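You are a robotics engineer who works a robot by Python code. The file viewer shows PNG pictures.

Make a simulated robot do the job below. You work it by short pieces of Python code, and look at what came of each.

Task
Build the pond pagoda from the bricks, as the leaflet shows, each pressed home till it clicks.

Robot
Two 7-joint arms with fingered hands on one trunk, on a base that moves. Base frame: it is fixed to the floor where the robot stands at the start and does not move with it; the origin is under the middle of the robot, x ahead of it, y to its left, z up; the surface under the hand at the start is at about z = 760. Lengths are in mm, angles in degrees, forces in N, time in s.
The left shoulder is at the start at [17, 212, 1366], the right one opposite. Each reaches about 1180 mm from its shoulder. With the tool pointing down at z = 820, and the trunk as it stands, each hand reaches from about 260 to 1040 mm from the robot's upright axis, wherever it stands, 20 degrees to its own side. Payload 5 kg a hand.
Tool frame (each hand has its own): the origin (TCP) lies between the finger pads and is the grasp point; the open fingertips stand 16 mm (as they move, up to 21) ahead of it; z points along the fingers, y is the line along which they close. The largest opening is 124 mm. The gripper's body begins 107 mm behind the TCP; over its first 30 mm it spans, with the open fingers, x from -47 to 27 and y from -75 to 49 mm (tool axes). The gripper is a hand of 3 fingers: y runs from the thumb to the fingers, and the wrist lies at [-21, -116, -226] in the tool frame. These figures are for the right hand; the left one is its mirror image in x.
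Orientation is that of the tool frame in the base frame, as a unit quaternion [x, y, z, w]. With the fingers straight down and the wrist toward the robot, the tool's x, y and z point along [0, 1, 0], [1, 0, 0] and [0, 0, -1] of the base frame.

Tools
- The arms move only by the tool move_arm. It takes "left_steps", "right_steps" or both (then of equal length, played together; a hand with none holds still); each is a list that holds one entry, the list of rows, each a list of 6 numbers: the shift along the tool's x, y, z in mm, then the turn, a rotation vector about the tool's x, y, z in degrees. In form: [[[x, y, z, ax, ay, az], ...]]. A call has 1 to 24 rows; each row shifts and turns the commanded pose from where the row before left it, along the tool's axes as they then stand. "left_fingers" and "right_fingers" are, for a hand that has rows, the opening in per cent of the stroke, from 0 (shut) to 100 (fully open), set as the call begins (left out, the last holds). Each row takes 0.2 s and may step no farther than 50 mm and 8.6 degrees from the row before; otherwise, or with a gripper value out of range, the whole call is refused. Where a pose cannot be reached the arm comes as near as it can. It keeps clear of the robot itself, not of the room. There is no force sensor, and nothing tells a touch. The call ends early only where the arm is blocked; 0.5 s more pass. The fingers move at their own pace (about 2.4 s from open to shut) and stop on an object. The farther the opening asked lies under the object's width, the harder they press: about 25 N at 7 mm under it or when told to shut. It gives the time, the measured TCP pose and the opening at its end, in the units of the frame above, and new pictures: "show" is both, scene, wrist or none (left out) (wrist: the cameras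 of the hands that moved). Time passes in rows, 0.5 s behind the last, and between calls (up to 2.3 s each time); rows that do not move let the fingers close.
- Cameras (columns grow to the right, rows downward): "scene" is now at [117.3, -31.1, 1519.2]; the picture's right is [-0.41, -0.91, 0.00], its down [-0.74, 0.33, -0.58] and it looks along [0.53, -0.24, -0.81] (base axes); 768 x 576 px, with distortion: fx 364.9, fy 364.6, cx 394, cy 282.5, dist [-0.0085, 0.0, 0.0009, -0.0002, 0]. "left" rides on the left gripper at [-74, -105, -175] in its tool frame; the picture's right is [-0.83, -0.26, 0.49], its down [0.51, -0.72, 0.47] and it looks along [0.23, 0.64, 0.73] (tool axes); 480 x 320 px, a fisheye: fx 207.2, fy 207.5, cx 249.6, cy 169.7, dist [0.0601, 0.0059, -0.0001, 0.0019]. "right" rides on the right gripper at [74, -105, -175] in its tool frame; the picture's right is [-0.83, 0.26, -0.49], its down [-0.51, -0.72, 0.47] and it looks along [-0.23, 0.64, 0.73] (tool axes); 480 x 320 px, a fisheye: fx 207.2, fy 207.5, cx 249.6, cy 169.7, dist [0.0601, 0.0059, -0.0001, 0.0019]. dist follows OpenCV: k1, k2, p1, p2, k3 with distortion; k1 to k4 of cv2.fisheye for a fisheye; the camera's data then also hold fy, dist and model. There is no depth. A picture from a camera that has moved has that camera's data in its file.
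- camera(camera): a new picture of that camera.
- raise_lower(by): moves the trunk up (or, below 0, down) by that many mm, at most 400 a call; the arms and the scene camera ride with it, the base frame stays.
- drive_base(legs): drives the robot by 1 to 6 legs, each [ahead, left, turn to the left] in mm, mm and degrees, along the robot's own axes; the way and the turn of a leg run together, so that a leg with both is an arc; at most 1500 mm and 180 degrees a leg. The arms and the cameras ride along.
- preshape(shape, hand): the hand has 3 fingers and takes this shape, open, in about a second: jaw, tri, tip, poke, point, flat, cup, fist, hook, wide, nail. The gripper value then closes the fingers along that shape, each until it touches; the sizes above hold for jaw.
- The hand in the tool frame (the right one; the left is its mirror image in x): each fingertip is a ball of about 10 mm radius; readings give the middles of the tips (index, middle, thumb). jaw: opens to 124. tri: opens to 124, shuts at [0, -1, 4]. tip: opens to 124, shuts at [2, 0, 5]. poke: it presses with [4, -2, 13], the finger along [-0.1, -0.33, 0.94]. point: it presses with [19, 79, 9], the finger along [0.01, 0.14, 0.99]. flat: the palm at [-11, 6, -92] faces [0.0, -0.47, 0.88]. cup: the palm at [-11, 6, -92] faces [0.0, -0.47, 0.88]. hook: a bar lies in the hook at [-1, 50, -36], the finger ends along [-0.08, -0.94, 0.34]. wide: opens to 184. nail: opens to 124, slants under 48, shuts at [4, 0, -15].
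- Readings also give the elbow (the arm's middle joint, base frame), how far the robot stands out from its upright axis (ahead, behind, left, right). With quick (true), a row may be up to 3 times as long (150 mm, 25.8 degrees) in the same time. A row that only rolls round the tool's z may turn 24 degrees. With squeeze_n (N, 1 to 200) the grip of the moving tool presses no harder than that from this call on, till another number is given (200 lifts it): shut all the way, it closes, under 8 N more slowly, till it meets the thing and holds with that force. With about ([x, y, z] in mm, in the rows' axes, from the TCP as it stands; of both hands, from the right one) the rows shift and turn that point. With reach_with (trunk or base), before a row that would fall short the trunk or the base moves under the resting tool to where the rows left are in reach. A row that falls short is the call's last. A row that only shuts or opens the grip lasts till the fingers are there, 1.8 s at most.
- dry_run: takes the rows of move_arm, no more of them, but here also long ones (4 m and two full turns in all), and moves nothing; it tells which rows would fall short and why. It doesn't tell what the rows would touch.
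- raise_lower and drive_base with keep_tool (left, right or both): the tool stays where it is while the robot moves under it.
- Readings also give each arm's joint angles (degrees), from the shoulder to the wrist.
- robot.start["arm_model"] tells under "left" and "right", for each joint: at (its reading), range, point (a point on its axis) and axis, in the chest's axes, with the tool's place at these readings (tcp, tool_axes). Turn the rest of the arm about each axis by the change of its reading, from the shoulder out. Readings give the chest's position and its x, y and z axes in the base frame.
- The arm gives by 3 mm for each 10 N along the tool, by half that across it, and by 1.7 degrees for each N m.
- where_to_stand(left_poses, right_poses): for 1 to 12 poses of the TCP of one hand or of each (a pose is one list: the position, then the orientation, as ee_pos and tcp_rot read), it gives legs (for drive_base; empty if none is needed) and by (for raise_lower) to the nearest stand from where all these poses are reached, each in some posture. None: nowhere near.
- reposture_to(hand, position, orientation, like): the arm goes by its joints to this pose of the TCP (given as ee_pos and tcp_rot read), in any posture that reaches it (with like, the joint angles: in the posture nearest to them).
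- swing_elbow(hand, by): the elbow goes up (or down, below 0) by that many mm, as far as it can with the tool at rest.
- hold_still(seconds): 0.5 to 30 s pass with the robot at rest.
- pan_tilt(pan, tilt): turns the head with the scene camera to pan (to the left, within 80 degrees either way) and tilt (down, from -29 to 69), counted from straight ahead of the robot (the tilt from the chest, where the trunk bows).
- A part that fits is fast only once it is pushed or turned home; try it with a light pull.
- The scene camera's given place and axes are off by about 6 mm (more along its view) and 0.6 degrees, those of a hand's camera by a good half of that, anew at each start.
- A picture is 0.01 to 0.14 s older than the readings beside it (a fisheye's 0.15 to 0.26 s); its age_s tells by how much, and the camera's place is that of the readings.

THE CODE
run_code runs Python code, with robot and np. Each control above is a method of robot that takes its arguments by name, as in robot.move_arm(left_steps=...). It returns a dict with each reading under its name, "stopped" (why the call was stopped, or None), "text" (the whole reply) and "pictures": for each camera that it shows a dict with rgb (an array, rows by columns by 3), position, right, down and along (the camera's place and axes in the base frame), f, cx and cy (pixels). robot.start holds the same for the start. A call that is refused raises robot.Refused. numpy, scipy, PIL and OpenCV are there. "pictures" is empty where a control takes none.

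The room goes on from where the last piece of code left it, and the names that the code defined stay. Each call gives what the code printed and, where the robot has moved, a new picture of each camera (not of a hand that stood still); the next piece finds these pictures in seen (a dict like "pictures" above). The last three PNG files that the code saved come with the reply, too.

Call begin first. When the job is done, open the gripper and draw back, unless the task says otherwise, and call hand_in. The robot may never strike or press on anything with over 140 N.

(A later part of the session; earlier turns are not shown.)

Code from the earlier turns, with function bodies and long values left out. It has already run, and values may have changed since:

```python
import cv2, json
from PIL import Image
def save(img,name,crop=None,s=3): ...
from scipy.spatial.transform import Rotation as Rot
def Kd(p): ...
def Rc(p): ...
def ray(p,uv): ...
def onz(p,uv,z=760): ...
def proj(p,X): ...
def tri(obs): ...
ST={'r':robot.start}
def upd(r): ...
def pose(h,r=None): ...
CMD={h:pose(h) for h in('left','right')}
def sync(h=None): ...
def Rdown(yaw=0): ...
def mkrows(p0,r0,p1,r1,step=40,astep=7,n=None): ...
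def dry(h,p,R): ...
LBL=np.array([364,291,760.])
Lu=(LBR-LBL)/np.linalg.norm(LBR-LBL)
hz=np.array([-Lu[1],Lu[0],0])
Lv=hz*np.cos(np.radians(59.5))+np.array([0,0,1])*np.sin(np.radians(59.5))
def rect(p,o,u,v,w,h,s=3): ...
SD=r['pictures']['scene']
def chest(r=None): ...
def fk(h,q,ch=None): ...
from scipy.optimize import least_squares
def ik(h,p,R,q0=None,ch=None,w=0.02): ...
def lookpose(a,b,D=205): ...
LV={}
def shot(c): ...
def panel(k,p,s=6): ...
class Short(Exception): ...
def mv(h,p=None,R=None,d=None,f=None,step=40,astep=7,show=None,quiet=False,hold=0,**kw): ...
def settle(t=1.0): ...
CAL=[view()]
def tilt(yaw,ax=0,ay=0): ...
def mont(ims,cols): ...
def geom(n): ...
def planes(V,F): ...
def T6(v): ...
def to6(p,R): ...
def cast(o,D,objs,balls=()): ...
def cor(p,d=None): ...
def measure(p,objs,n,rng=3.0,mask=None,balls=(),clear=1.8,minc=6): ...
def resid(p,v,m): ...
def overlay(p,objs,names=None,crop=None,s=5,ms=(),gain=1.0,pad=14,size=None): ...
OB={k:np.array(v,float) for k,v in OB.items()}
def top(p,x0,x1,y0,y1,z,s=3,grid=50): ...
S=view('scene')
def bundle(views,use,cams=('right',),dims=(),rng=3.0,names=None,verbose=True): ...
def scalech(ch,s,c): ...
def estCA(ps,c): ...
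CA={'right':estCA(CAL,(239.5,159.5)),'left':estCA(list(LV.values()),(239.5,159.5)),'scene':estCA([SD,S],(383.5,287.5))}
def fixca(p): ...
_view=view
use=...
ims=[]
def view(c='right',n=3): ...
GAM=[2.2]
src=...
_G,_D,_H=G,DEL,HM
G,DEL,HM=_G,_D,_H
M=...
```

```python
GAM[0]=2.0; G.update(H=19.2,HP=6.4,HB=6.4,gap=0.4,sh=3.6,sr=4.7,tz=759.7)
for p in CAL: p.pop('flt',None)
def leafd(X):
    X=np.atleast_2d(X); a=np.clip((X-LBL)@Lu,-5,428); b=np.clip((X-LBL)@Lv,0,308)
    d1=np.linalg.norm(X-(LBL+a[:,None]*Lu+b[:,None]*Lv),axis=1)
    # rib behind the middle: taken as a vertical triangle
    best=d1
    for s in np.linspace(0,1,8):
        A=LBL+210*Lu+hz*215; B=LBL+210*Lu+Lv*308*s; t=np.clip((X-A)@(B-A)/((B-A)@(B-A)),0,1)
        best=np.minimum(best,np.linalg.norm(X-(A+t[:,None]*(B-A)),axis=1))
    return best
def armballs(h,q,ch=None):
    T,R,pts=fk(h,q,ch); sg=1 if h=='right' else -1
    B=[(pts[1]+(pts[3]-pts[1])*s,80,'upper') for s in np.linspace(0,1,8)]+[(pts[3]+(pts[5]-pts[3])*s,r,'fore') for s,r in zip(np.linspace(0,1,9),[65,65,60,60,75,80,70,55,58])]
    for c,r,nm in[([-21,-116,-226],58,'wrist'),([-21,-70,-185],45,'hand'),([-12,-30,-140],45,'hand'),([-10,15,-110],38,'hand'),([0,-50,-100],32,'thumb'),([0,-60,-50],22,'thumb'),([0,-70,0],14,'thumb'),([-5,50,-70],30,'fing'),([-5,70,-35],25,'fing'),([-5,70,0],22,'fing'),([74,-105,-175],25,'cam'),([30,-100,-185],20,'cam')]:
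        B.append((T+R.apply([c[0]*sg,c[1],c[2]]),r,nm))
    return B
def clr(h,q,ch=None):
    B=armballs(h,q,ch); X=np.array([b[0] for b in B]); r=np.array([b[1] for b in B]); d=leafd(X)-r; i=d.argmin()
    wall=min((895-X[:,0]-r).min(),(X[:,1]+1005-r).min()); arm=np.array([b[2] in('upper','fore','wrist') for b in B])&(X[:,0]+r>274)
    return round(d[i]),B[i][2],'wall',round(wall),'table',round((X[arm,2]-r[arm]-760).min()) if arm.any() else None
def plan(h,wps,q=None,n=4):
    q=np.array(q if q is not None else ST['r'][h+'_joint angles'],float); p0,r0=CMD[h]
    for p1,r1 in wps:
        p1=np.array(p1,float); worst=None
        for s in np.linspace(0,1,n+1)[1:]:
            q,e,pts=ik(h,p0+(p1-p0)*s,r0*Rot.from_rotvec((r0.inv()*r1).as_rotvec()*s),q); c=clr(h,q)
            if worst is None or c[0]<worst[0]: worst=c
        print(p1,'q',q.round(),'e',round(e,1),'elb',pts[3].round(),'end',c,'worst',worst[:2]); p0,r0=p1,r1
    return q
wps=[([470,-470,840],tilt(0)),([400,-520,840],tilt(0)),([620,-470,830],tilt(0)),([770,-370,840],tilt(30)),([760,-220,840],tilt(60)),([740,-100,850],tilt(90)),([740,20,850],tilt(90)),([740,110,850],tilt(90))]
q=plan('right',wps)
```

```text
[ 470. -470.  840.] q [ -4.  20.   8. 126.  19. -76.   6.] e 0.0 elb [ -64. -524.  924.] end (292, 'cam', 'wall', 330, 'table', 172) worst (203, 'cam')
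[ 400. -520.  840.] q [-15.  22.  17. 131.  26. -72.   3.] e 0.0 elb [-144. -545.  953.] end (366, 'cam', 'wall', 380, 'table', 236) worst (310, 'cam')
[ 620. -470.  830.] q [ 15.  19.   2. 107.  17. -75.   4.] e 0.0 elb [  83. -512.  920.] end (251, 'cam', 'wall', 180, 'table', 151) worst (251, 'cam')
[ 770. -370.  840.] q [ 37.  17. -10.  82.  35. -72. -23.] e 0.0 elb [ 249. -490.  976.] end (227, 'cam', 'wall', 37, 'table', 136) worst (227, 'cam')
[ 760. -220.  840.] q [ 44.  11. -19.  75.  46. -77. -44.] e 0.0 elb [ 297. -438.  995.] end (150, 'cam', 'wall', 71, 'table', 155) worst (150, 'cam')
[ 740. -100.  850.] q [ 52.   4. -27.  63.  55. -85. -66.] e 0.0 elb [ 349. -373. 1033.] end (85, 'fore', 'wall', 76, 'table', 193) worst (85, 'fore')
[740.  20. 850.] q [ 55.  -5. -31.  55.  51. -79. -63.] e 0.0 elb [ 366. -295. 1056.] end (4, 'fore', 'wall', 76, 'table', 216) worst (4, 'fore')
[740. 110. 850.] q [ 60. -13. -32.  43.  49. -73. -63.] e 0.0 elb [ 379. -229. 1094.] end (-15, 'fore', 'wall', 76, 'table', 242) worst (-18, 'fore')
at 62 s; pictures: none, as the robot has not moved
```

```python
wps=[([480,-490,840],tilt(0)),([400,-540,840],tilt(0)),([620,-480,830],tilt(0)),([750,-400,840],tilt(40)),([750,-250,840],tilt(60)),([745,-130,850],tilt(90))]
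for p,R in wps:
    mv('right',p,R); settle(1.5); CAL.append(view()); print(clr('right',ST['r']['right_joint angles']))
Image.fromarray(mont([c['rgb'] for c in CAL[8:]],3)).save('a.png')
```

```text
right at [ 480.1 -490.7  839.5] err [ 0.1 -0.7 -0.5] aerr [0.16 0.16 0.16] w 123.8 j [-3.5, 27.4, 5.6, 124.3, 22.6, -73.2, 11.4]
(305, 'cam', 'wall', 320, 'table', 182)
right at [ 401.1 -540.5  838.5] err [ 1.1 -0.5 -1.5] aerr [0.   0.   0.32] w 123.8 j [-17.3, 29.8, 15.5, 129.3, 29.0, -67.2, 8.5]
(381, 'cam', 'wall', 321, 'table', 240)
right at [ 620.4 -479.4  830.6] err [0.4 0.6 0.6] aerr [-0.08  0.24  0.32] w 124.0 j [15.3, 25.6, -2.9, 107.0, 20.8, -73.0, 10.2]
(261, 'cam', 'wall', 179, 'table', 163)
right at [ 749.6 -399.4  840.5] err [-0.4  0.6  0.5] aerr [0.  0.  0.2] w 124.0 j [38.0, 26.0, -16.6, 81.4, 49.0, -70.1, -30.1]
(270, 'cam', 'wall', 64, 'table', 161)
right at [ 747.9 -249.4  841.1] err [-2.1  0.6  1.1] aerr [-0.08  0.14  0.09] w 124.0 j [44.1, 18.3, -25.8, 76.8, 53.1, -73.4, -41.3]
(171, 'cam', 'wall', 81, 'table', 166)
right at [ 744.6 -129.1  850.9] err [-0.4  0.9  0.9] aerr [-0.23 -0.11  0.34] w 124.0 j [54.0, 9.5, -33.9, 63.4, 62.5, -81.9, -65.2]
(121, 'fore', 'wall', 72, 'table', 207)
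at 80 s; pictures: scene, right, a.png
```

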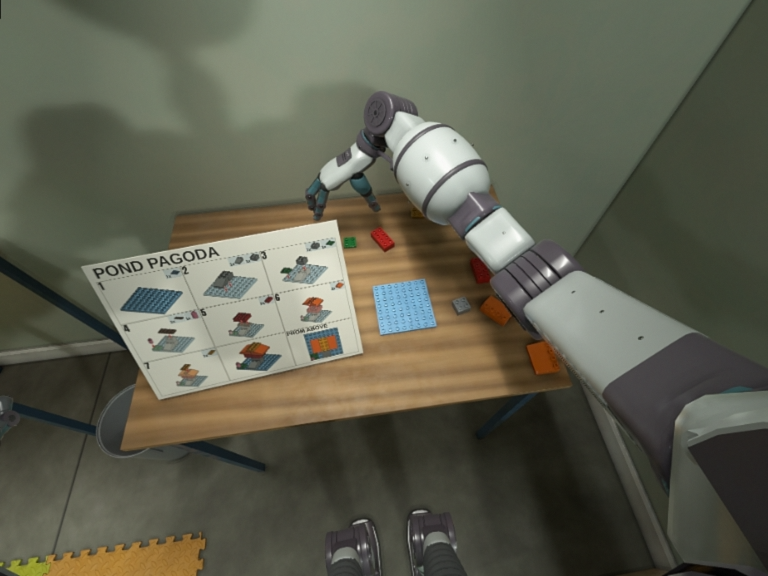

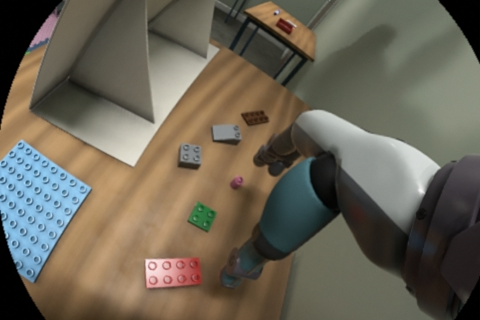

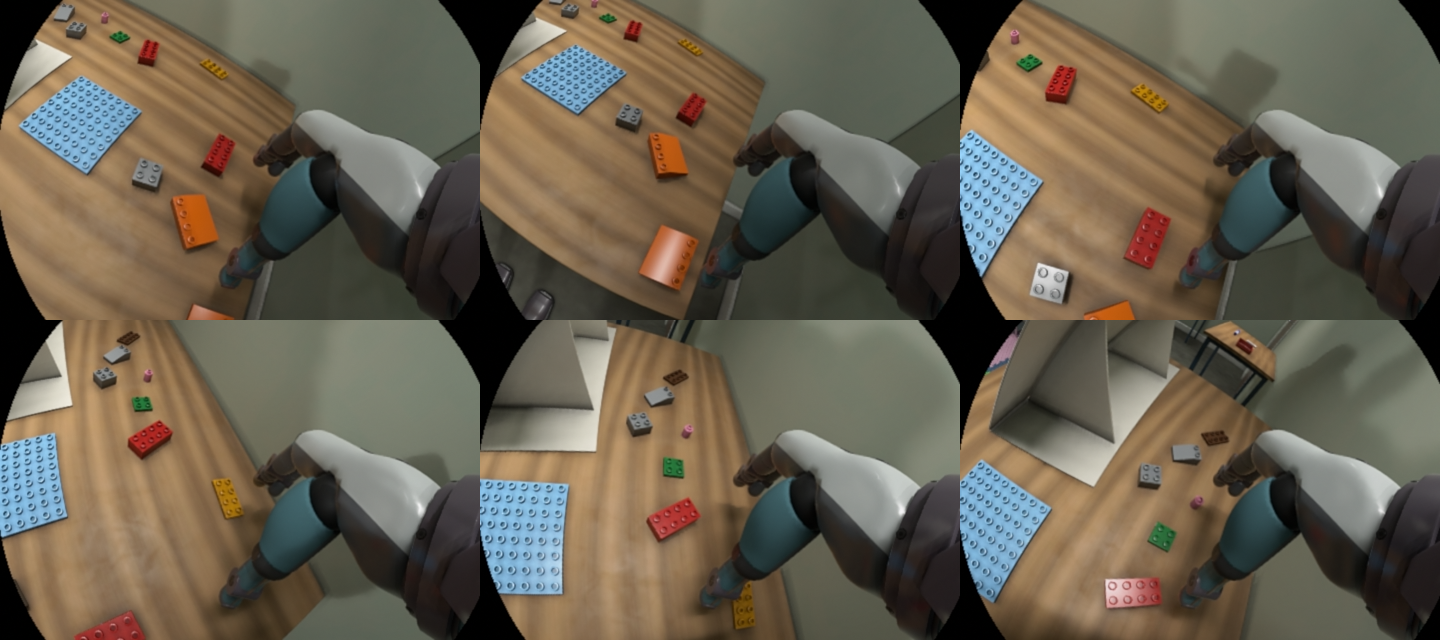

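```python
p=cor(CAL[-1]); print('rib foot',onz(p,(154,123),762),onz(p,(206,57),762),'foot corner',onz(p,(135,165),762),onz(p,(219,49),762))
print(onz(p,[(241,115),(263,110),(270,121),(247,126)],765))
_geom=geom; GC={}
def geom(n):
    key=(n,G['H'],G['HP'],G['HB'],G['lip'],G['gap'])
    if key not in GC: GC[key]=_geom(n)
    return GC[key]
# camera offset in the tool frame, to fuse the two readings
RCT={c:Rot.from_matrix([pose(c,p['r'])[1].inv().as_matrix()@Rc(p) for p in CAL]).mean() for c in['right']}
TCT={'right':np.mean([pose('right',p['r'])[1].inv().apply(p['position']-pose('right',p['r'])[0]) for p in CAL],0)}
print(TCT)
def setpose(p,t,R):
    q=dict(p); q['position']=t; q['right'],q['down'],q['along']=R.as_matrix().T; return q
def fuse(p):
    c=p['cam']
    if c=='scene' or p.get('fused'): return p
    t,R=pose(c,p['r']); Rcam=Rot.from_matrix(Rc(p)); Rf=Rot.concatenate([R*RCT[c],Rcam]).mean()
    tt=.5*(np.array(p['position'])+t+(Rf*RCT[c].inv()).apply(TCT[c]))
    q=setpose(p,tt,Rf); q['fused']=True; return q
def nudge(q,e):
    return setpose(q,q['position']+e[:3],Rot.from_rotvec(np.radians(e[3:]))*Rot.from_matrix(Rc(q)))
from scipy.sparse import lil_matrix
def bundle2(views,use,E,cams=('right',),dims=(),rng=2.5,fixed=(),sp=0.5,sa=0.06):
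    names=sorted({n for u in use for n in u}-set(fixed))
    M=[]
    for p,u,e in zip(views,use,E):
        q=nudge(cor(p),e); M.append([m for m in (measure(q,OB,n,rng,HM.get(p['cam'])) for n in u) if m is not None]); p['flt']=q['flt']
    x0=np.r_[np.concatenate([DEL[c] for c in cams]) if cams else [],[G[d] for d in dims],np.concatenate([OB[n][[0,1,5]] for n in names]) if names else [],np.ravel(E)]
    ng=6*len(cams)+len(dims); no=ng+3*len(names)
    def put(x):
        i=0
        for c in cams: DEL[c]=x[i:i+6].copy(); i+=6
        for d in dims: G[d]=x[i]; i+=1
        for n in names: OB[n]=np.array([x[i],x[i+1],G['tz'],0,0,x[i+2]]); i+=3
        E[:]=x[no:].reshape(-1,6)
    def f(x):
        put(x); r=[]
        for p,ms,e in zip(views,M,E):
            q=nudge(cor(p),e)
            for m in ms: r.append(resid(q,OB[m['n']],m))
        r=np.concatenate(r)/0.3; r=np.sign(r)*np.sqrt(np.log1p(r*r))*0.5
        return np.r_[r,(E/[sp,sp,sp,sa,sa,sa]).ravel(),0.05*(x-x0)]
    x=x0.copy()
    for it in range(6):
        r0=f(x); J=np.zeros((len(r0),len(x))); rows=[]; k=0
        for vi,ms in enumerate(M):
            for m in ms: rows.append((vi,m['n'],slice(k,k+len(m['w'])))); k+=len(m['w'])
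        for i in range(ng):
            y=x.copy(); y[i]+=1e-3; J[:,i]=(f(y)-r0)/1e-3
        for j in range(3):
            y=x.copy(); y[ng+j:no:3]+=1e-3; d=(f(y)-r0)/1e-3
            for vi,n,s in rows:
                if n in names: J[s,ng+3*names.index(n)+j]=d[s]
        for j in range(6):
            y=x.copy(); y[no+j::6]+=1e-3; d=(f(y)-r0)/1e-3
            for vi,n,s in rows: J[s,no+6*vi+j]=d[s]
        J[k:k+E.size,no:]=np.diag(1/np.tile([sp,sp,sp,sa,sa,sa],len(E))); J[k+E.size:]=0.05*np.eye(len(x))
        dx=np.linalg.lstsq(J,-r0,rcond=None)[0]
        for st in(1,.5,.25,.1,0):
            if (f(x+st*dx)**2).sum()<=(r0**2).sum(): break
        x=x+st*dx
    r=f(x); sd=np.sqrt(np.diag(np.linalg.inv(J.T@J)))
    print('med',round(np.median(np.abs(r[:k]))*.6,3),k,{c:DEL[c] for c in cams},{d:round(G[d],2) for d in dims},'sd',sd[:ng],'E',E.std(0))
    return M
CALF=[fuse(p) for p in CAL]
use=use[:8]+[['base','g1','r2','o1','r1','yel','green'],['base','g1','r2','o1','o2'],['base','g1','r2','r1','yel','green'],['base','r1','yel','green','g2'],['base','r1','green','g2','gs'],['base','r1','green','g2','gs','pink']]
E=np.zeros((len(CALF),6))
OB['r2'][:2]=[581,-436];OB['o1'][:2]=[463,-444];OB['o2'][:2]=[340,-509]
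for rng in(6,5,4): M=bundle2(CALF,use,E,rng=rng,cams=(),sp=.05,sa=.01)
for rng in(3,2.5,2.5): M=bundle2(CALF,use,E,rng=rng,dims=('tz',))
for n in OB: print(n,OB[n])
ims=[]
for p,ms,e in list(zip(CALF,M,E))[8:]:
    for m in ms:
        if m['n']!='base': ims.append(overlay(nudge(cor(p),e),OB,[m['n']],ms=[m],size=240,pad=8))
Image.fromarray(mont(ims,6)).save('a.png')
```

```text
rib foot [580.19 -33.29 762.  ] [552.67 221.83 762.  ] foot corner [ 599.21 -112.1   762.  ] [556.94 296.53 762.  ]
[[698.03  98.51 765.  ]
 [736.73 159.56 765.  ]
 [761.42 139.4  765.  ]
 [719.02  79.74 765.  ]]
{'right': array([  74.05, -105.27, -174.81])}
med 0.289 2623 {} {} sd [] E [0.02 0.02 0.01 0.   0.   0.  ]
med 0.287 2674 {} {} sd [] E [0.02 0.02 0.01 0.   0.   0.  ]
med 0.275 2661 {} {} sd [] E [0.02 0.02 0.01 0.   0.   0.  ]
med 0.09 2647 {'right': array([ 0.71, -0.38, -5.17, -0.57, -0.01, -0.23])} {'tz': np.float64(761.48)} sd [0.67 0.67 0.77 0.06 0.07 0.07 1.09] E [0.27 0.22 0.27 0.02 0.02 0.03]
med 0.083 2628 {'right': array([ 0.74, -0.34, -5.16, -0.56, -0.02, -0.23])} {'tz': np.float64(761.48)} sd [0.66 0.67 0.77 0.06 0.06 0.07 1.09] E [0.27 0.23 0.27 0.02 0.02 0.03]
med 0.084 2628 {'right': array([ 0.77, -0.38, -5.16, -0.57, -0.02, -0.23])} {'tz': np.float64(761.51)} sd [0.66 0.67 0.77 0.06 0.06 0.07 1.09] E [0.27 0.23 0.27 0.02 0.02 0.02]
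base [ 509.32 -237.81  761.51    0.      0.      1.75]
g1 [ 487.98 -368.69  761.51    0.      0.     14.27]
g2 [656.56 -57.04 761.51   0.     0.    25.98]
gs [688.26  26.36 761.51   0.     0.    28.37]
green [ 714.07 -127.96  761.51    0.      0.     -1.38]
brown [724. 110. 760.   0.   0.  60.]
yel [ 790.35 -333.99  761.51    0.      0.     83.13]
r1 [ 707.14 -212.6   761.51    0.      0.     28.12]
r2 [ 581.65 -438.34  761.51    0.      0.      1.87]
o1 [ 468.41 -449.17  761.51    0.      0.    131.81]
o2 [ 342.9  -511.17  761.51    0.      0.    -90.62]
pink [739.87 -53.34 761.51   0.     0.   -11.47]
at 80 s; pictures: a.png
```

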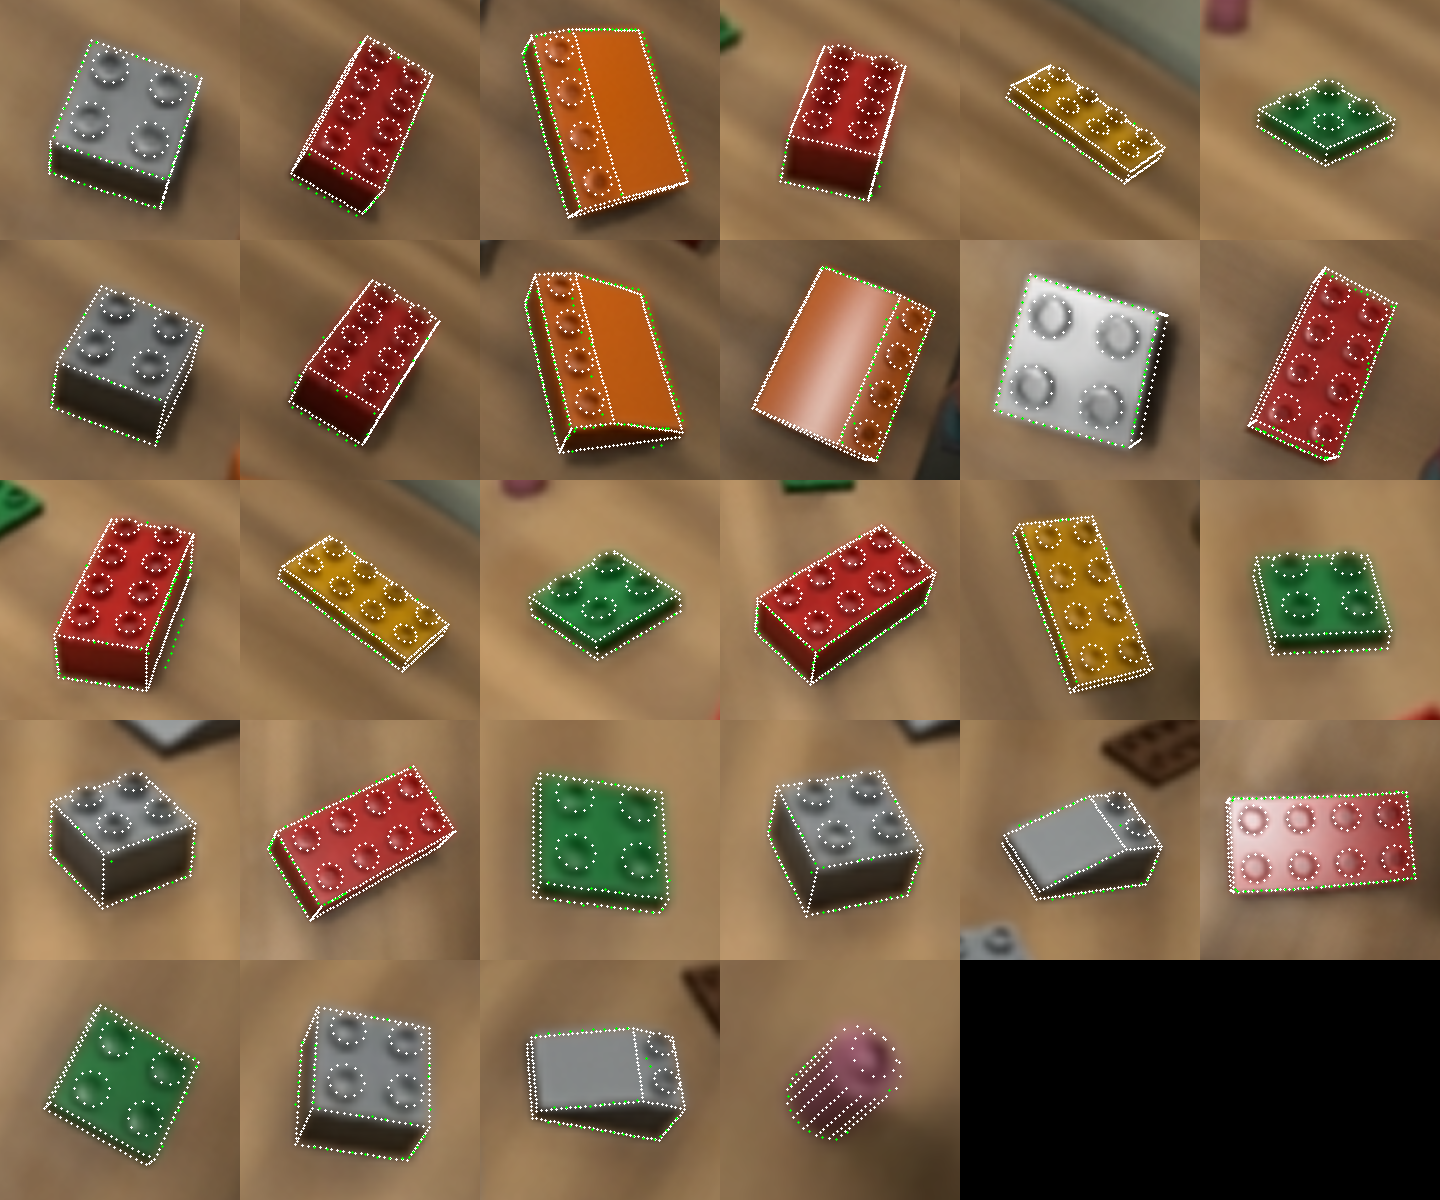

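```python
OB['brown']=np.array([729,119,G['tz'],0,0,56.])
RIBS=[np.array([582,-33,760.]),np.array([556,218,760.])]
def leafd(X):
    X=np.atleast_2d(X); a=np.clip((X-LBL)@Lu,-5,428); b=np.clip((X-LBL)@Lv,0,308)
    best=np.linalg.norm(X-(LBL+a[:,None]*Lu+b[:,None]*Lv),axis=1)
    for A in RIBS:
        for s in np.linspace(0,1,8):
            B=LBL+((A-LBL)@Lu)*Lu+Lv*308*s; t=np.clip((X-A)@(B-A)/((B-A)@(B-A)),0,1)
            best=np.minimum(best,np.linalg.norm(X-(A+t[:,None]*(B-A)),axis=1))
    return best
mv('right',[700,-300,900],tilt(90)); mv('right',[520,-340,950],tilt(90))
def grip(h,f,**kw):
    r=upd(robot.move_arm(**{h+'_steps':[[[0.]*6]],h+'_fingers':f},**kw)); return r
ims=[];ims2=[]
TIPS={}
for sh in('jaw','tri','tip','nail'):
    upd(robot.preshape(shape=sh,hand='right'))
    for f in(65,52,36,26,13):
        r=grip('right',f); r=settle(.5); print(sh,f,r['right_width'],r['right_fingertips']); TIPS[sh,f]=(r['right_width'],np.array(r['right_fingertips']))
        if f==26:
            ims.append(shot('right')['rgb']); s=shot('scene'); c=proj(s,pose('right')[0]+[0,0,40])[0].astype(int); ims2.append(cv2.resize(s['rgb'][c[1]-50:c[1]+50,c[0]-60:c[0]+60],None,fx=5,fy=5,interpolation=cv2.INTER_CUBIC))
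Image.fromarray(mont([cv2.resize(i[100:320,160:400],None,fx=3,fy=3,interpolation=cv2.INTER_CUBIC) for i in ims],2)).save('a.png')
Image.fromarray(mont(ims2,2)).save('b.png')
```

```text
right at [ 698.1 -300.5  898.4] err [-1.9 -0.5 -1.6] aerr [-0.11 -0.34  0.  ] w 124.0 j [47.8, 24.6, -26.7, 79.0, 70.3, -90.5, -65.7]
right at [ 520.6 -341.2  947.6] err [ 0.6 -1.2 -2.4] aerr [-0.11 -0.34  0.  ] w 124.0 j [29.5, 37.3, -17.6, 111.8, 76.5, -93.3, -52.6]
jaw 65 82.2 [[7.4, 48.6, 4.1], [-14.8, 50.7, 5.0], [-0.4, -51.3, 4.0]]
jaw 52 64.5 [[8.4, 40.9, 5.4], [-15.3, 40.1, 4.8], [-0.3, -42.5, 4.2]]
jaw 36 46.1 [[7.9, 31.2, 5.6], [-15.0, 31.7, 4.7], [-0.3, -33.1, 2.9]]
jaw 26 30.1 [[8.1, 25.7, 5.2], [-15.4, 26.8, 5.1], [0.1, -27.1, 3.9]]
jaw 13 15.9 [[8.6, 17.0, 5.5], [-16.1, 18.0, 5.7], [0.2, -19.3, 2.5]]
tri 65 80.4 [[12.2, 50.0, 4.8], [-11.8, 49.9, 4.6], [-0.2, -50.6, 3.7]]
tri 52 64.5 [[12.5, 42.6, 5.7], [-12.3, 42.2, 4.8], [0.2, -42.9, 3.8]]
tri 36 44.8 [[11.7, 31.6, 4.9], [-11.5, 32.1, 4.8], [0.8, -33.7, 2.9]]
tri 26 31.6 [[12.5, 25.6, 4.8], [-12.2, 26.4, 5.1], [0.0, -26.9, 2.2]]
tri 13 15.8 [[11.7, 17.7, 4.9], [-12.2, 17.9, 5.3], [0.4, -18.8, 2.6]]
tip 65 81.8 [[0.4, 50.0, 5.2], [-12.7, -3.2, -57.2], [0.4, -50.9, 3.6]]
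tip 52 63.1 [[-0.1, 42.3, 4.4], [-12.7, -3.2, -57.2], [-0.5, -43.1, 3.2]]
tip 36 41.9 [[0.5, 31.0, 5.6], [-12.7, -3.2, -57.2], [0.3, -32.9, 4.3]]
tip 26 31.6 [[1.6, 25.8, 5.2], [-12.7, -3.2, -57.2], [0.1, -26.7, 2.9]]
tip 13 15.7 [[2.2, 17.9, 3.8], [-13.1, -4.1, -56.2], [0.0, -18.7, 4.3]]
nail 65 78.9 [[0.6, 49.8, 5.1], [-12.4, -3.9, -56.9], [0.0, -51.0, 3.3]]
nail 52 64.7 [[0.9, 41.6, -1.7], [-13.8, -4.2, -56.6], [-1.2, -43.0, -1.6]]
nail 36 44.1 [[3.0, 32.1, -13.6], [-13.6, -4.5, -56.7], [3.3, -33.5, -16.7]]
nail 26 32.8 [[3.8, 25.6, -15.2], [-13.6, -4.5, -56.7], [3.0, -26.4, -16.9]]
nail 13 15.2 [[5.1, 18.1, -13.6], [-13.6, -4.5, -56.7], [2.2, -19.1, -16.3]]
at 127 s; pictures: scene, right, a.png, b.png
```

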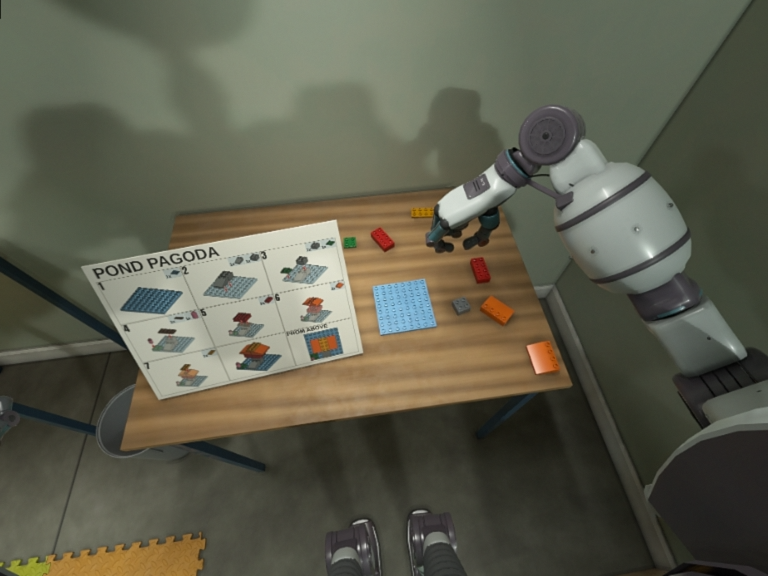

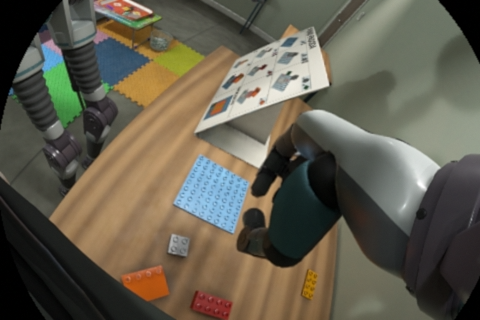

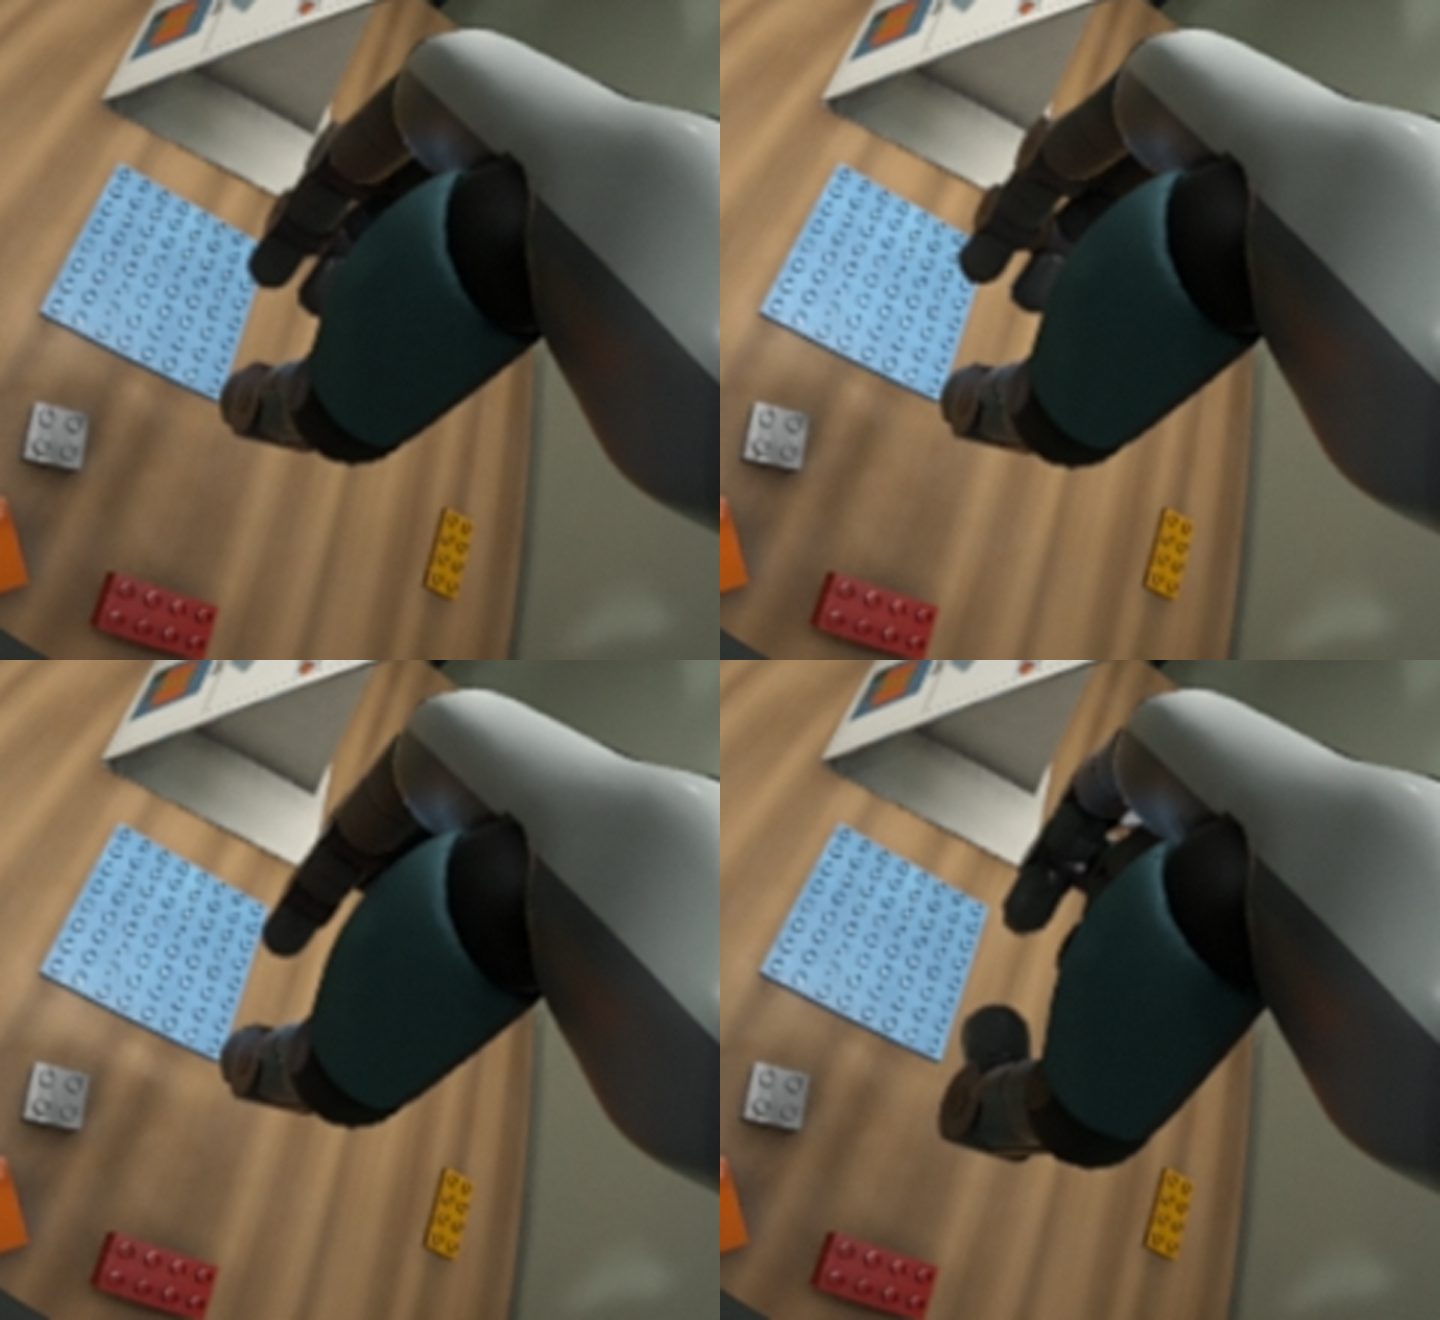

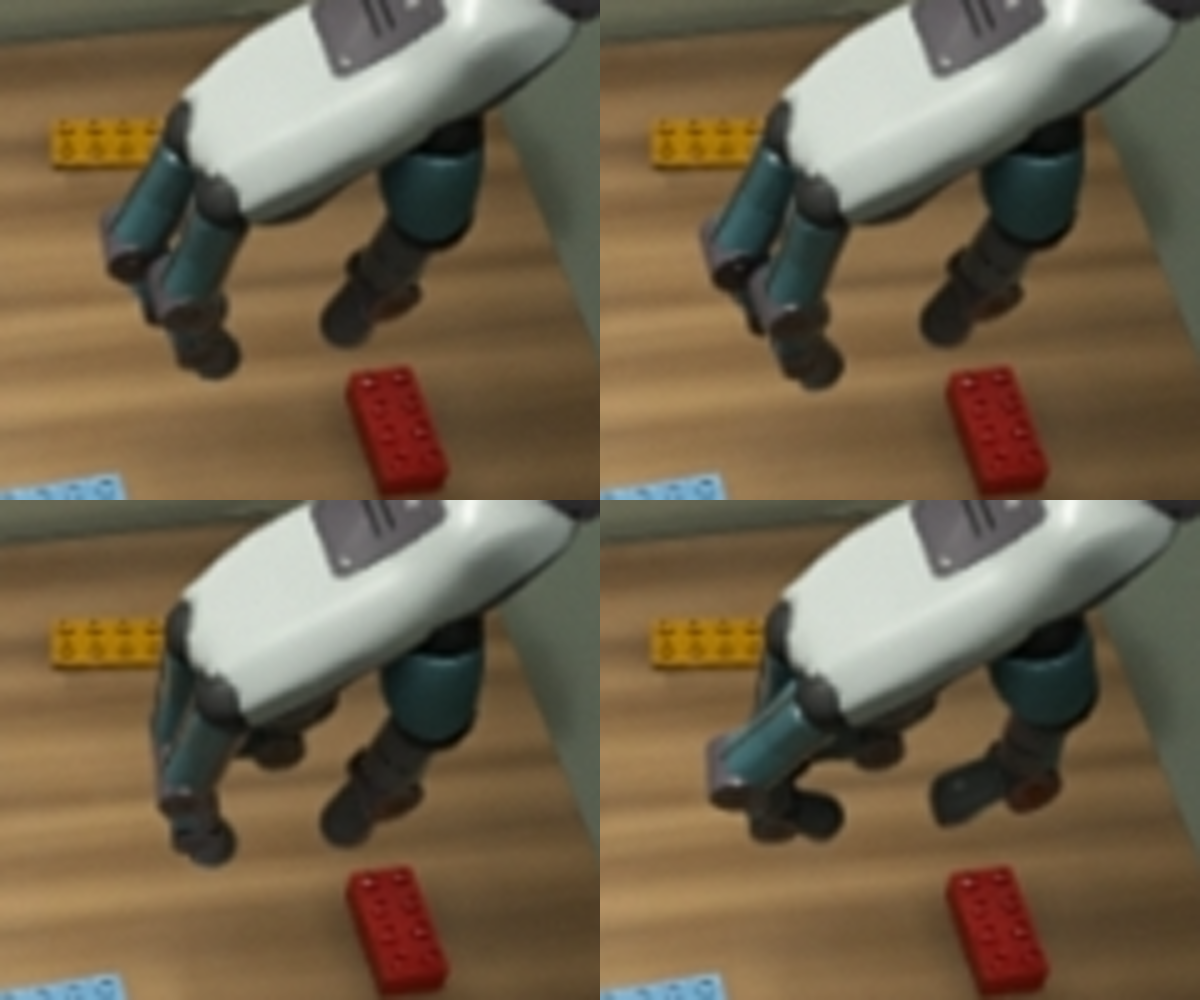

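```python
mk=np.zeros((320,480),np.uint8)
cv2.fillPoly(mk,[np.array([(292,118),(320,105),(480,160),(480,320),(405,320),(402,280),(342,222),(292,262),(268,266),(256,250),(262,225),(266,200),(276,175),(290,150)])],1)
HM['right']=cv2.dilate(mk,np.ones((5,5),np.uint8))>0
def fballs(p,q,h='right'):
    """spheres that cover the fingers, for the corrected camera q"""
    t,R=tcp_of(q,h); tips=np.array(p['r'][h+'_fingertips']); sg=np.array([1 if h=='right' else -1,1,1]); B=[]
    nail=p['r'][h+'_shape']=='nail' and p['r'][h+'_width']<56
    for i,c in enumerate(tips):
        if c[2]<-40: continue
        if i<2:
            kn=np.array([c[0]*sg[0]+3,45,-85])*sg; mid=c+[0,26 if nail else 14,-14 if nail else -22]; ch=[c,mid,(mid+kn)/2+[0,10,0],kn]; rr=[11,13,14,15]
        else:
            mid=c+[0,-26 if nail else -17,-12 if nail else -22]; ch=[c,mid,np.array([3,-50,-65])*sg]; rr=[11,14,19]
        for a,b,ra,rb in zip(ch,ch[1:],rr,rr[1:]):
            for s in np.linspace(0,1,4): B.append((t+R.apply(a+(b-a)*s),ra+(rb-ra)*s))
    return B
def tcp_of(q,h='right'):
    """TCP pose that goes with a corrected camera"""
    d=DEL[h]; R=Rot.from_matrix(Rc(q))*Rot.from_rotvec(np.radians(d[3:])).inv(); c=q['position']-R.apply(d[:3]); Rt=R*RCT[h].inv()
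    return c-Rt.apply(TCT[h]),Rt
def rob(r,s=0.3):
    r=r/s; return np.sign(r)*np.sqrt(np.log1p(r*r))*0.5
def locate(p,names=('base',),objs=None,rngs=(3.5,2.5,2.2),sp=1.0,sa=0.06):
    objs=objs or OB; q0=cor(fuse(p)); e=np.zeros(6); h=p['cam']
    for rng in rngs:
        q=nudge(q0,e); B=fballs(p,q,h) if h!='scene' else ()
        ms=[m for m in(measure(q,objs,n,rng,HM.get(h),B) for n in names) if m is not None]
        if 'flt' in q: q0['flt']=q['flt']
        if not ms: break
        def f(e):
            q=nudge(q0,e); return np.r_[rob(np.concatenate([resid(q,objs[m['n']],m) for m in ms]),.3 if rng<3 else .8),e/[sp,sp,sp,sa,sa,sa]]
        s=least_squares(f,e,max_nfev=15,diff_step=None); e=s.x
    q=nudge(q0,e); q['e']=e; q['ms']=ms
    return q
upd(robot.preshape(shape='tri',hand='right')); grip('right',40)
def Rg(yaw,t=2.0): return Rdown(yaw)*Rot.from_euler('x',-t,degrees=True)
print(Rg(0).apply([[0,26,5],[0,-26,3]]))
mv('right',[520,-340,900],Rg(45))
mv('right',[385,-300,800],Rg(0)); settle(1)
for z in(781,778,776,774,772,770):
    mv('right',[385,-300,z],step=8,quiet=True); r=settle(1); p=view(n=2); q=locate(p,('base','g1'))
    print(z,pose('right')[0],tcp_of(q)[0],q['e'],np.array(r['right_fingertips'])[:,2])
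    if z-pose('right')[0][2]<-4: break
im=overlay(q,OB,['base'],crop=(120,40,360,280),s=4,ms=q['ms']); Image.fromarray(im).save('a.png')
mv('right',[385,-300,830],step=15)
```

```text
[[ 26.16   0.    -4.09]
 [-25.88   0.    -3.91]]
right at [ 519.9 -340.7  899.6] err [-0.1 -0.7 -0.4] aerr [-0.03 -0.03  0.08] w 49.1 j [13.4, 31.7, -9.3, 121.6, 47.8, -78.0, -17.8]
right at [ 386.2 -299.6  798.7] err [ 1.2  0.4 -1.3] aerr [-0.16  0.22  0.16] w 49.1 j [-14.2, 12.2, -12.1, 132.9, -5.6, -70.0, 18.2]
781 [ 384.5 -299.4  781.1] [ 384.4  -298.99  780.54] [-0.    0.78  0.04  0.01  0.    0.01] [5.3 4.8 2.7]
778 [ 384.4 -298.9  778.2] [ 384.38 -298.92  778.3 ] [ 0.32  0.05  0.18  0.   -0.    0.  ] [5.3 4.8 2.7]
776 [ 384.8 -299.3  776.7] [ 384.42 -298.87  777.05] [ 0.03  0.21 -0.13  0.    0.01  0.  ] [5.3 4.8 4.6]
774 [ 385.1 -299.2  776.3] [ 384.99 -298.74  777.33] [-0.04  0.31  0.19  0.01 -0.    0.  ] [5.3 4.8 4.4]
772 [ 385.6 -298.   778.1] [ 384.97 -299.    777.44] [-0.14 -0.19 -0.3   0.    0.01 -0.01] [5.3 4.8 4.4]
right at [ 384.9 -300.1  830.2] err [-0.1 -0.1  0.2] aerr [-0.    0.06  0.16] w 48.9 j [-13.0, 12.0, -11.7, 136.4, -4.9, -74.5, 17.4]
at 144 s; pictures: scene, right, a.png
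```

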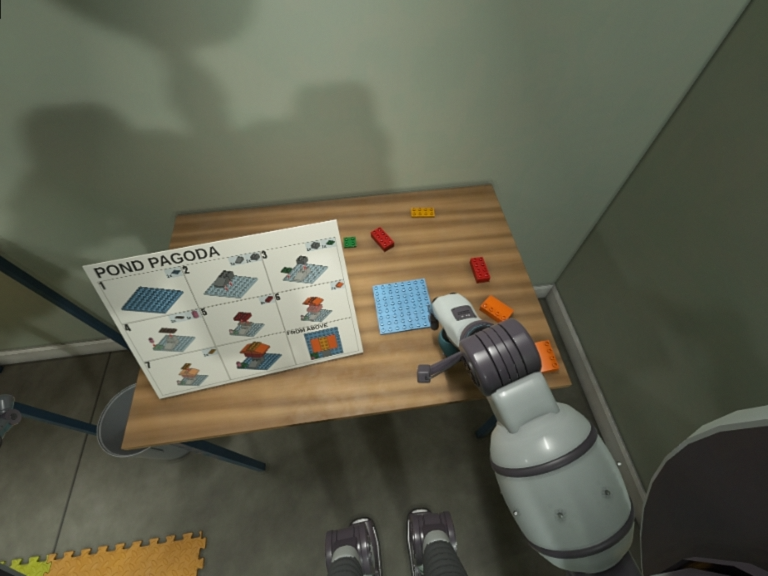

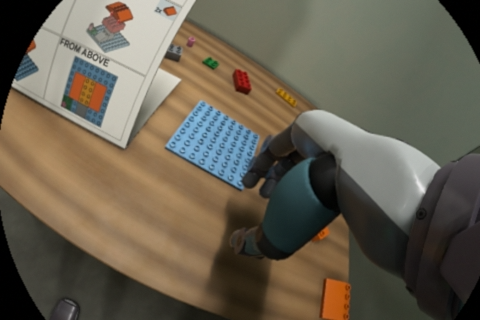

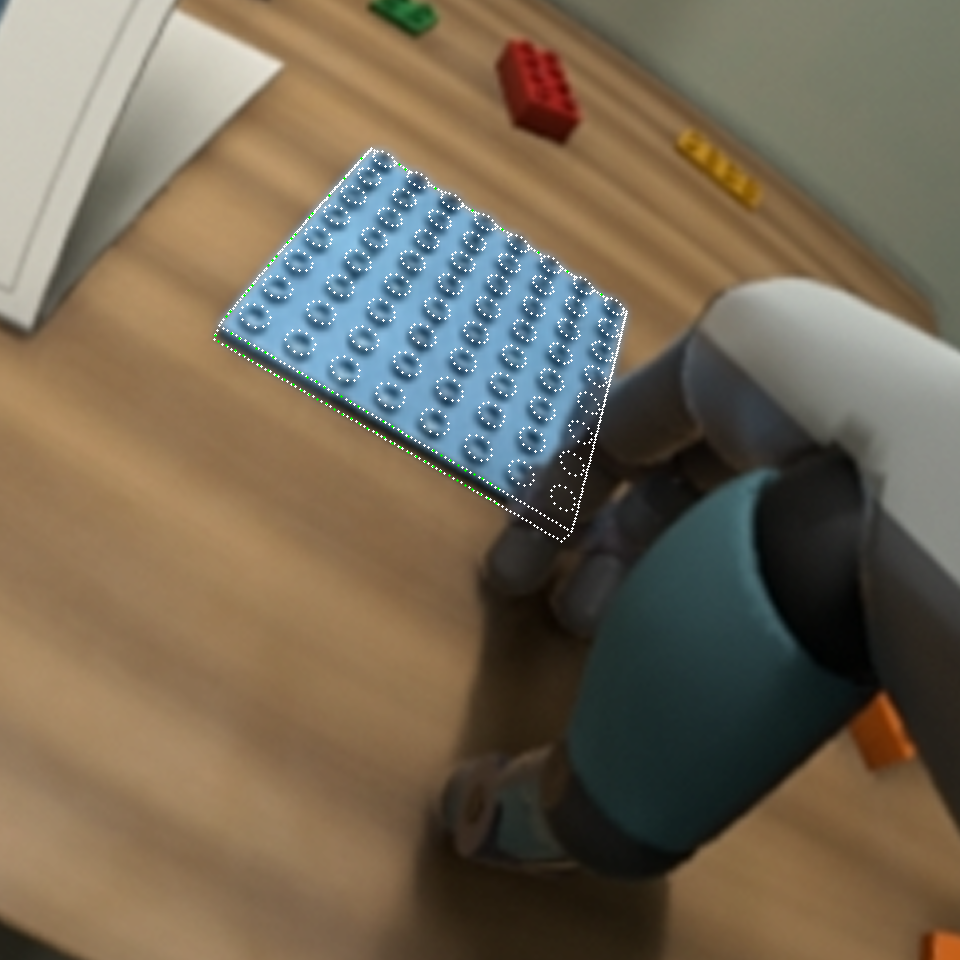

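```python
ZC=777.3
def fitobj(q,n,objs=None,dof=(0,1,5),rngs=(4,3,2.2),B=None,v0=None,prior=0.02,clear=1.8):
    objs=dict(objs or OB); v=np.array(objs[n] if v0 is None else v0,float); dof=list(dof); h=q['cam']; v00=v.copy()
    if B is None: B=fballs(q,q,h) if h!='scene' else ()
    m=None
    for rng in rngs:
        objs[n]=v; m=measure(q,objs,n,rng,HM.get(h),B,clear=clear)
        if m is None: break
        def f(x):
            w=v.copy(); w[dof]=x; return np.r_[rob(resid(q,w,m),.3 if rng<3 else .8),prior*(x-v00[dof])]
        s=least_squares(f,v[dof],max_nfev=20); v=v.copy(); v[dof]=s.x
    return v,m
def others(n): return [k for k in OB if k!=n and k!='pink']
def near(n,k=4):
    o=sorted(others(n),key=lambda m:np.linalg.norm(OB[m][:2]-OB[n][:2])); return list(dict.fromkeys(['base']+o[:k]))
n='g1'; yaw=OB[n][5]
mv('right',[*OB[n][:2],830],Rg(yaw)); mv('right',[*OB[n][:2],805],step=15); settle(1)
q=locate(view(),near(n)); v,m=fitobj(q,n); print(tcp_of(q)[0],q['e'],v,OB[n])
mv('right',[*OB[n][:2],780.5],step=8); settle(1)
q=locate(view(),near(n)); v,m=fitobj(q,n); print(tcp_of(q)[0],q['e'],v,OB[n])
Image.fromarray(overlay(q,{**OB,n:v},[n],size=800,pad=35,ms=[m])).save('a.png')
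```

```text
right at [ 489.  -371.3  827.7] err [ 1.02 -2.61 -2.3 ] aerr [-0.09  0.03 -0.05] w 48.9 j [-0.1, 24.3, -6.0, 124.4, 20.7, -70.9, 5.3]
right at [ 489.5 -369.5  803.8] err [ 1.52 -0.81 -1.2 ] aerr [-0.09  0.03 -0.05] w 48.9 j [-1.0, 23.8, -6.8, 122.2, 19.7, -67.9, 4.7]
[ 488.51 -368.73  803.01] [-0.27  1.36 -0.94  0.03 -0.    0.02] [ 488.01 -369.11  761.51    0.      0.     21.11] [ 487.98 -368.69  761.51    0.      0.     14.27]
right at [ 488.8 -368.5  781.6] err [0.82 0.19 1.1 ] aerr [ 0.04 -0.36 -0.05] w 48.9 j [-1.9, 23.2, -7.3, 120.0, 18.9, -64.5, 4.2]
[ 488.6  -368.39  780.6 ] [ 0.23  1.14 -0.64  0.03 -0.01  0.02] [ 488.2  -369.61  761.51    0.      0.     12.55] [ 487.98 -368.69  761.51    0.      0.     14.27]
at 151 s; pictures: scene, right, a.png
```

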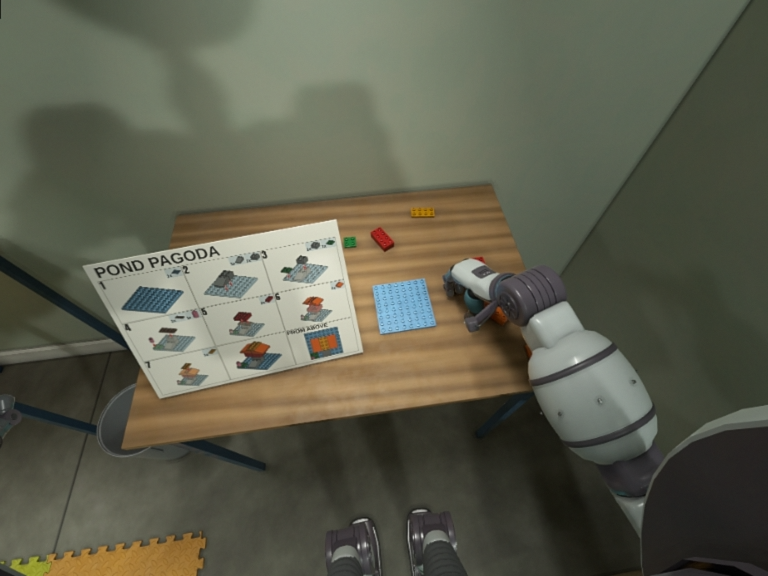

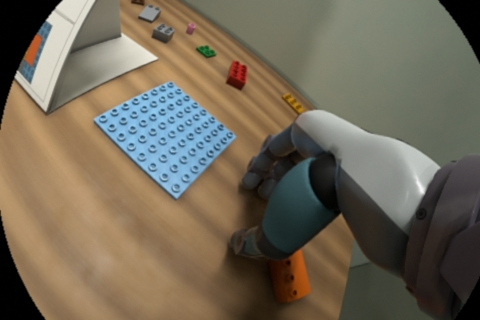

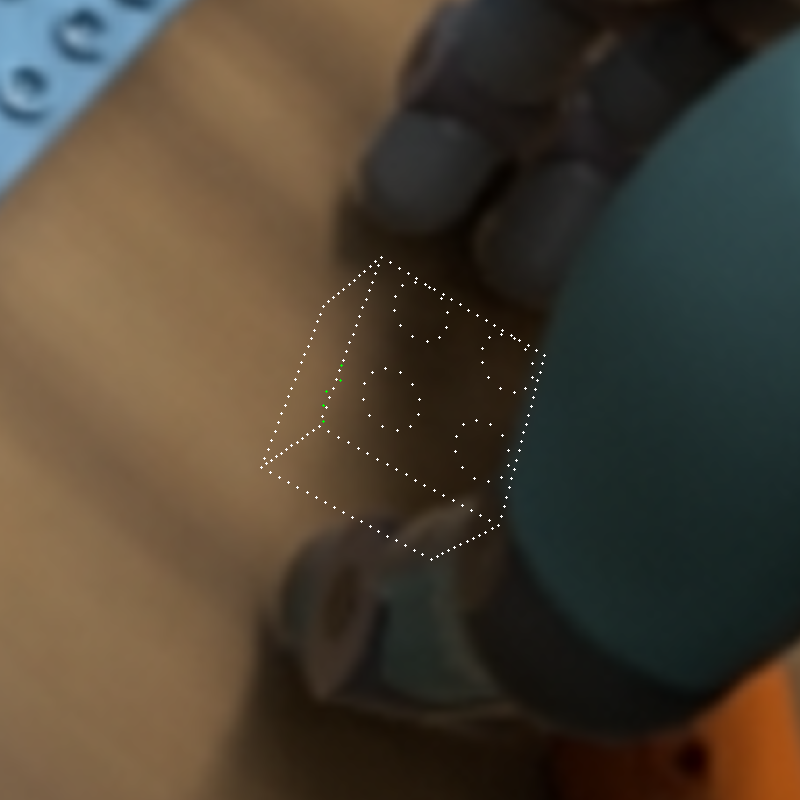

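```python
Q0=q
mv('right',d=[0,0,90],step=15); settle(1)
p=view(); s=view('scene')
save(p['rgb'],'a.png',None,2.5); save(s['rgb'],'b.png',(330,180,600,420),4)
print(proj(cor(p),OB['g1'][:3]+[0,0,19]))
```

```text
right at [ 488.5 -367.8  870.5] err [0.52 0.89 0.  ] aerr [-0.16 -0.06 -0.05] w 49.4 j [2.0, 25.3, -5.7, 128.4, 21.7, -76.3, 7.2]
[[219.49 230.67]]
at 153 s; pictures: scene, right, a.png, b.png
```

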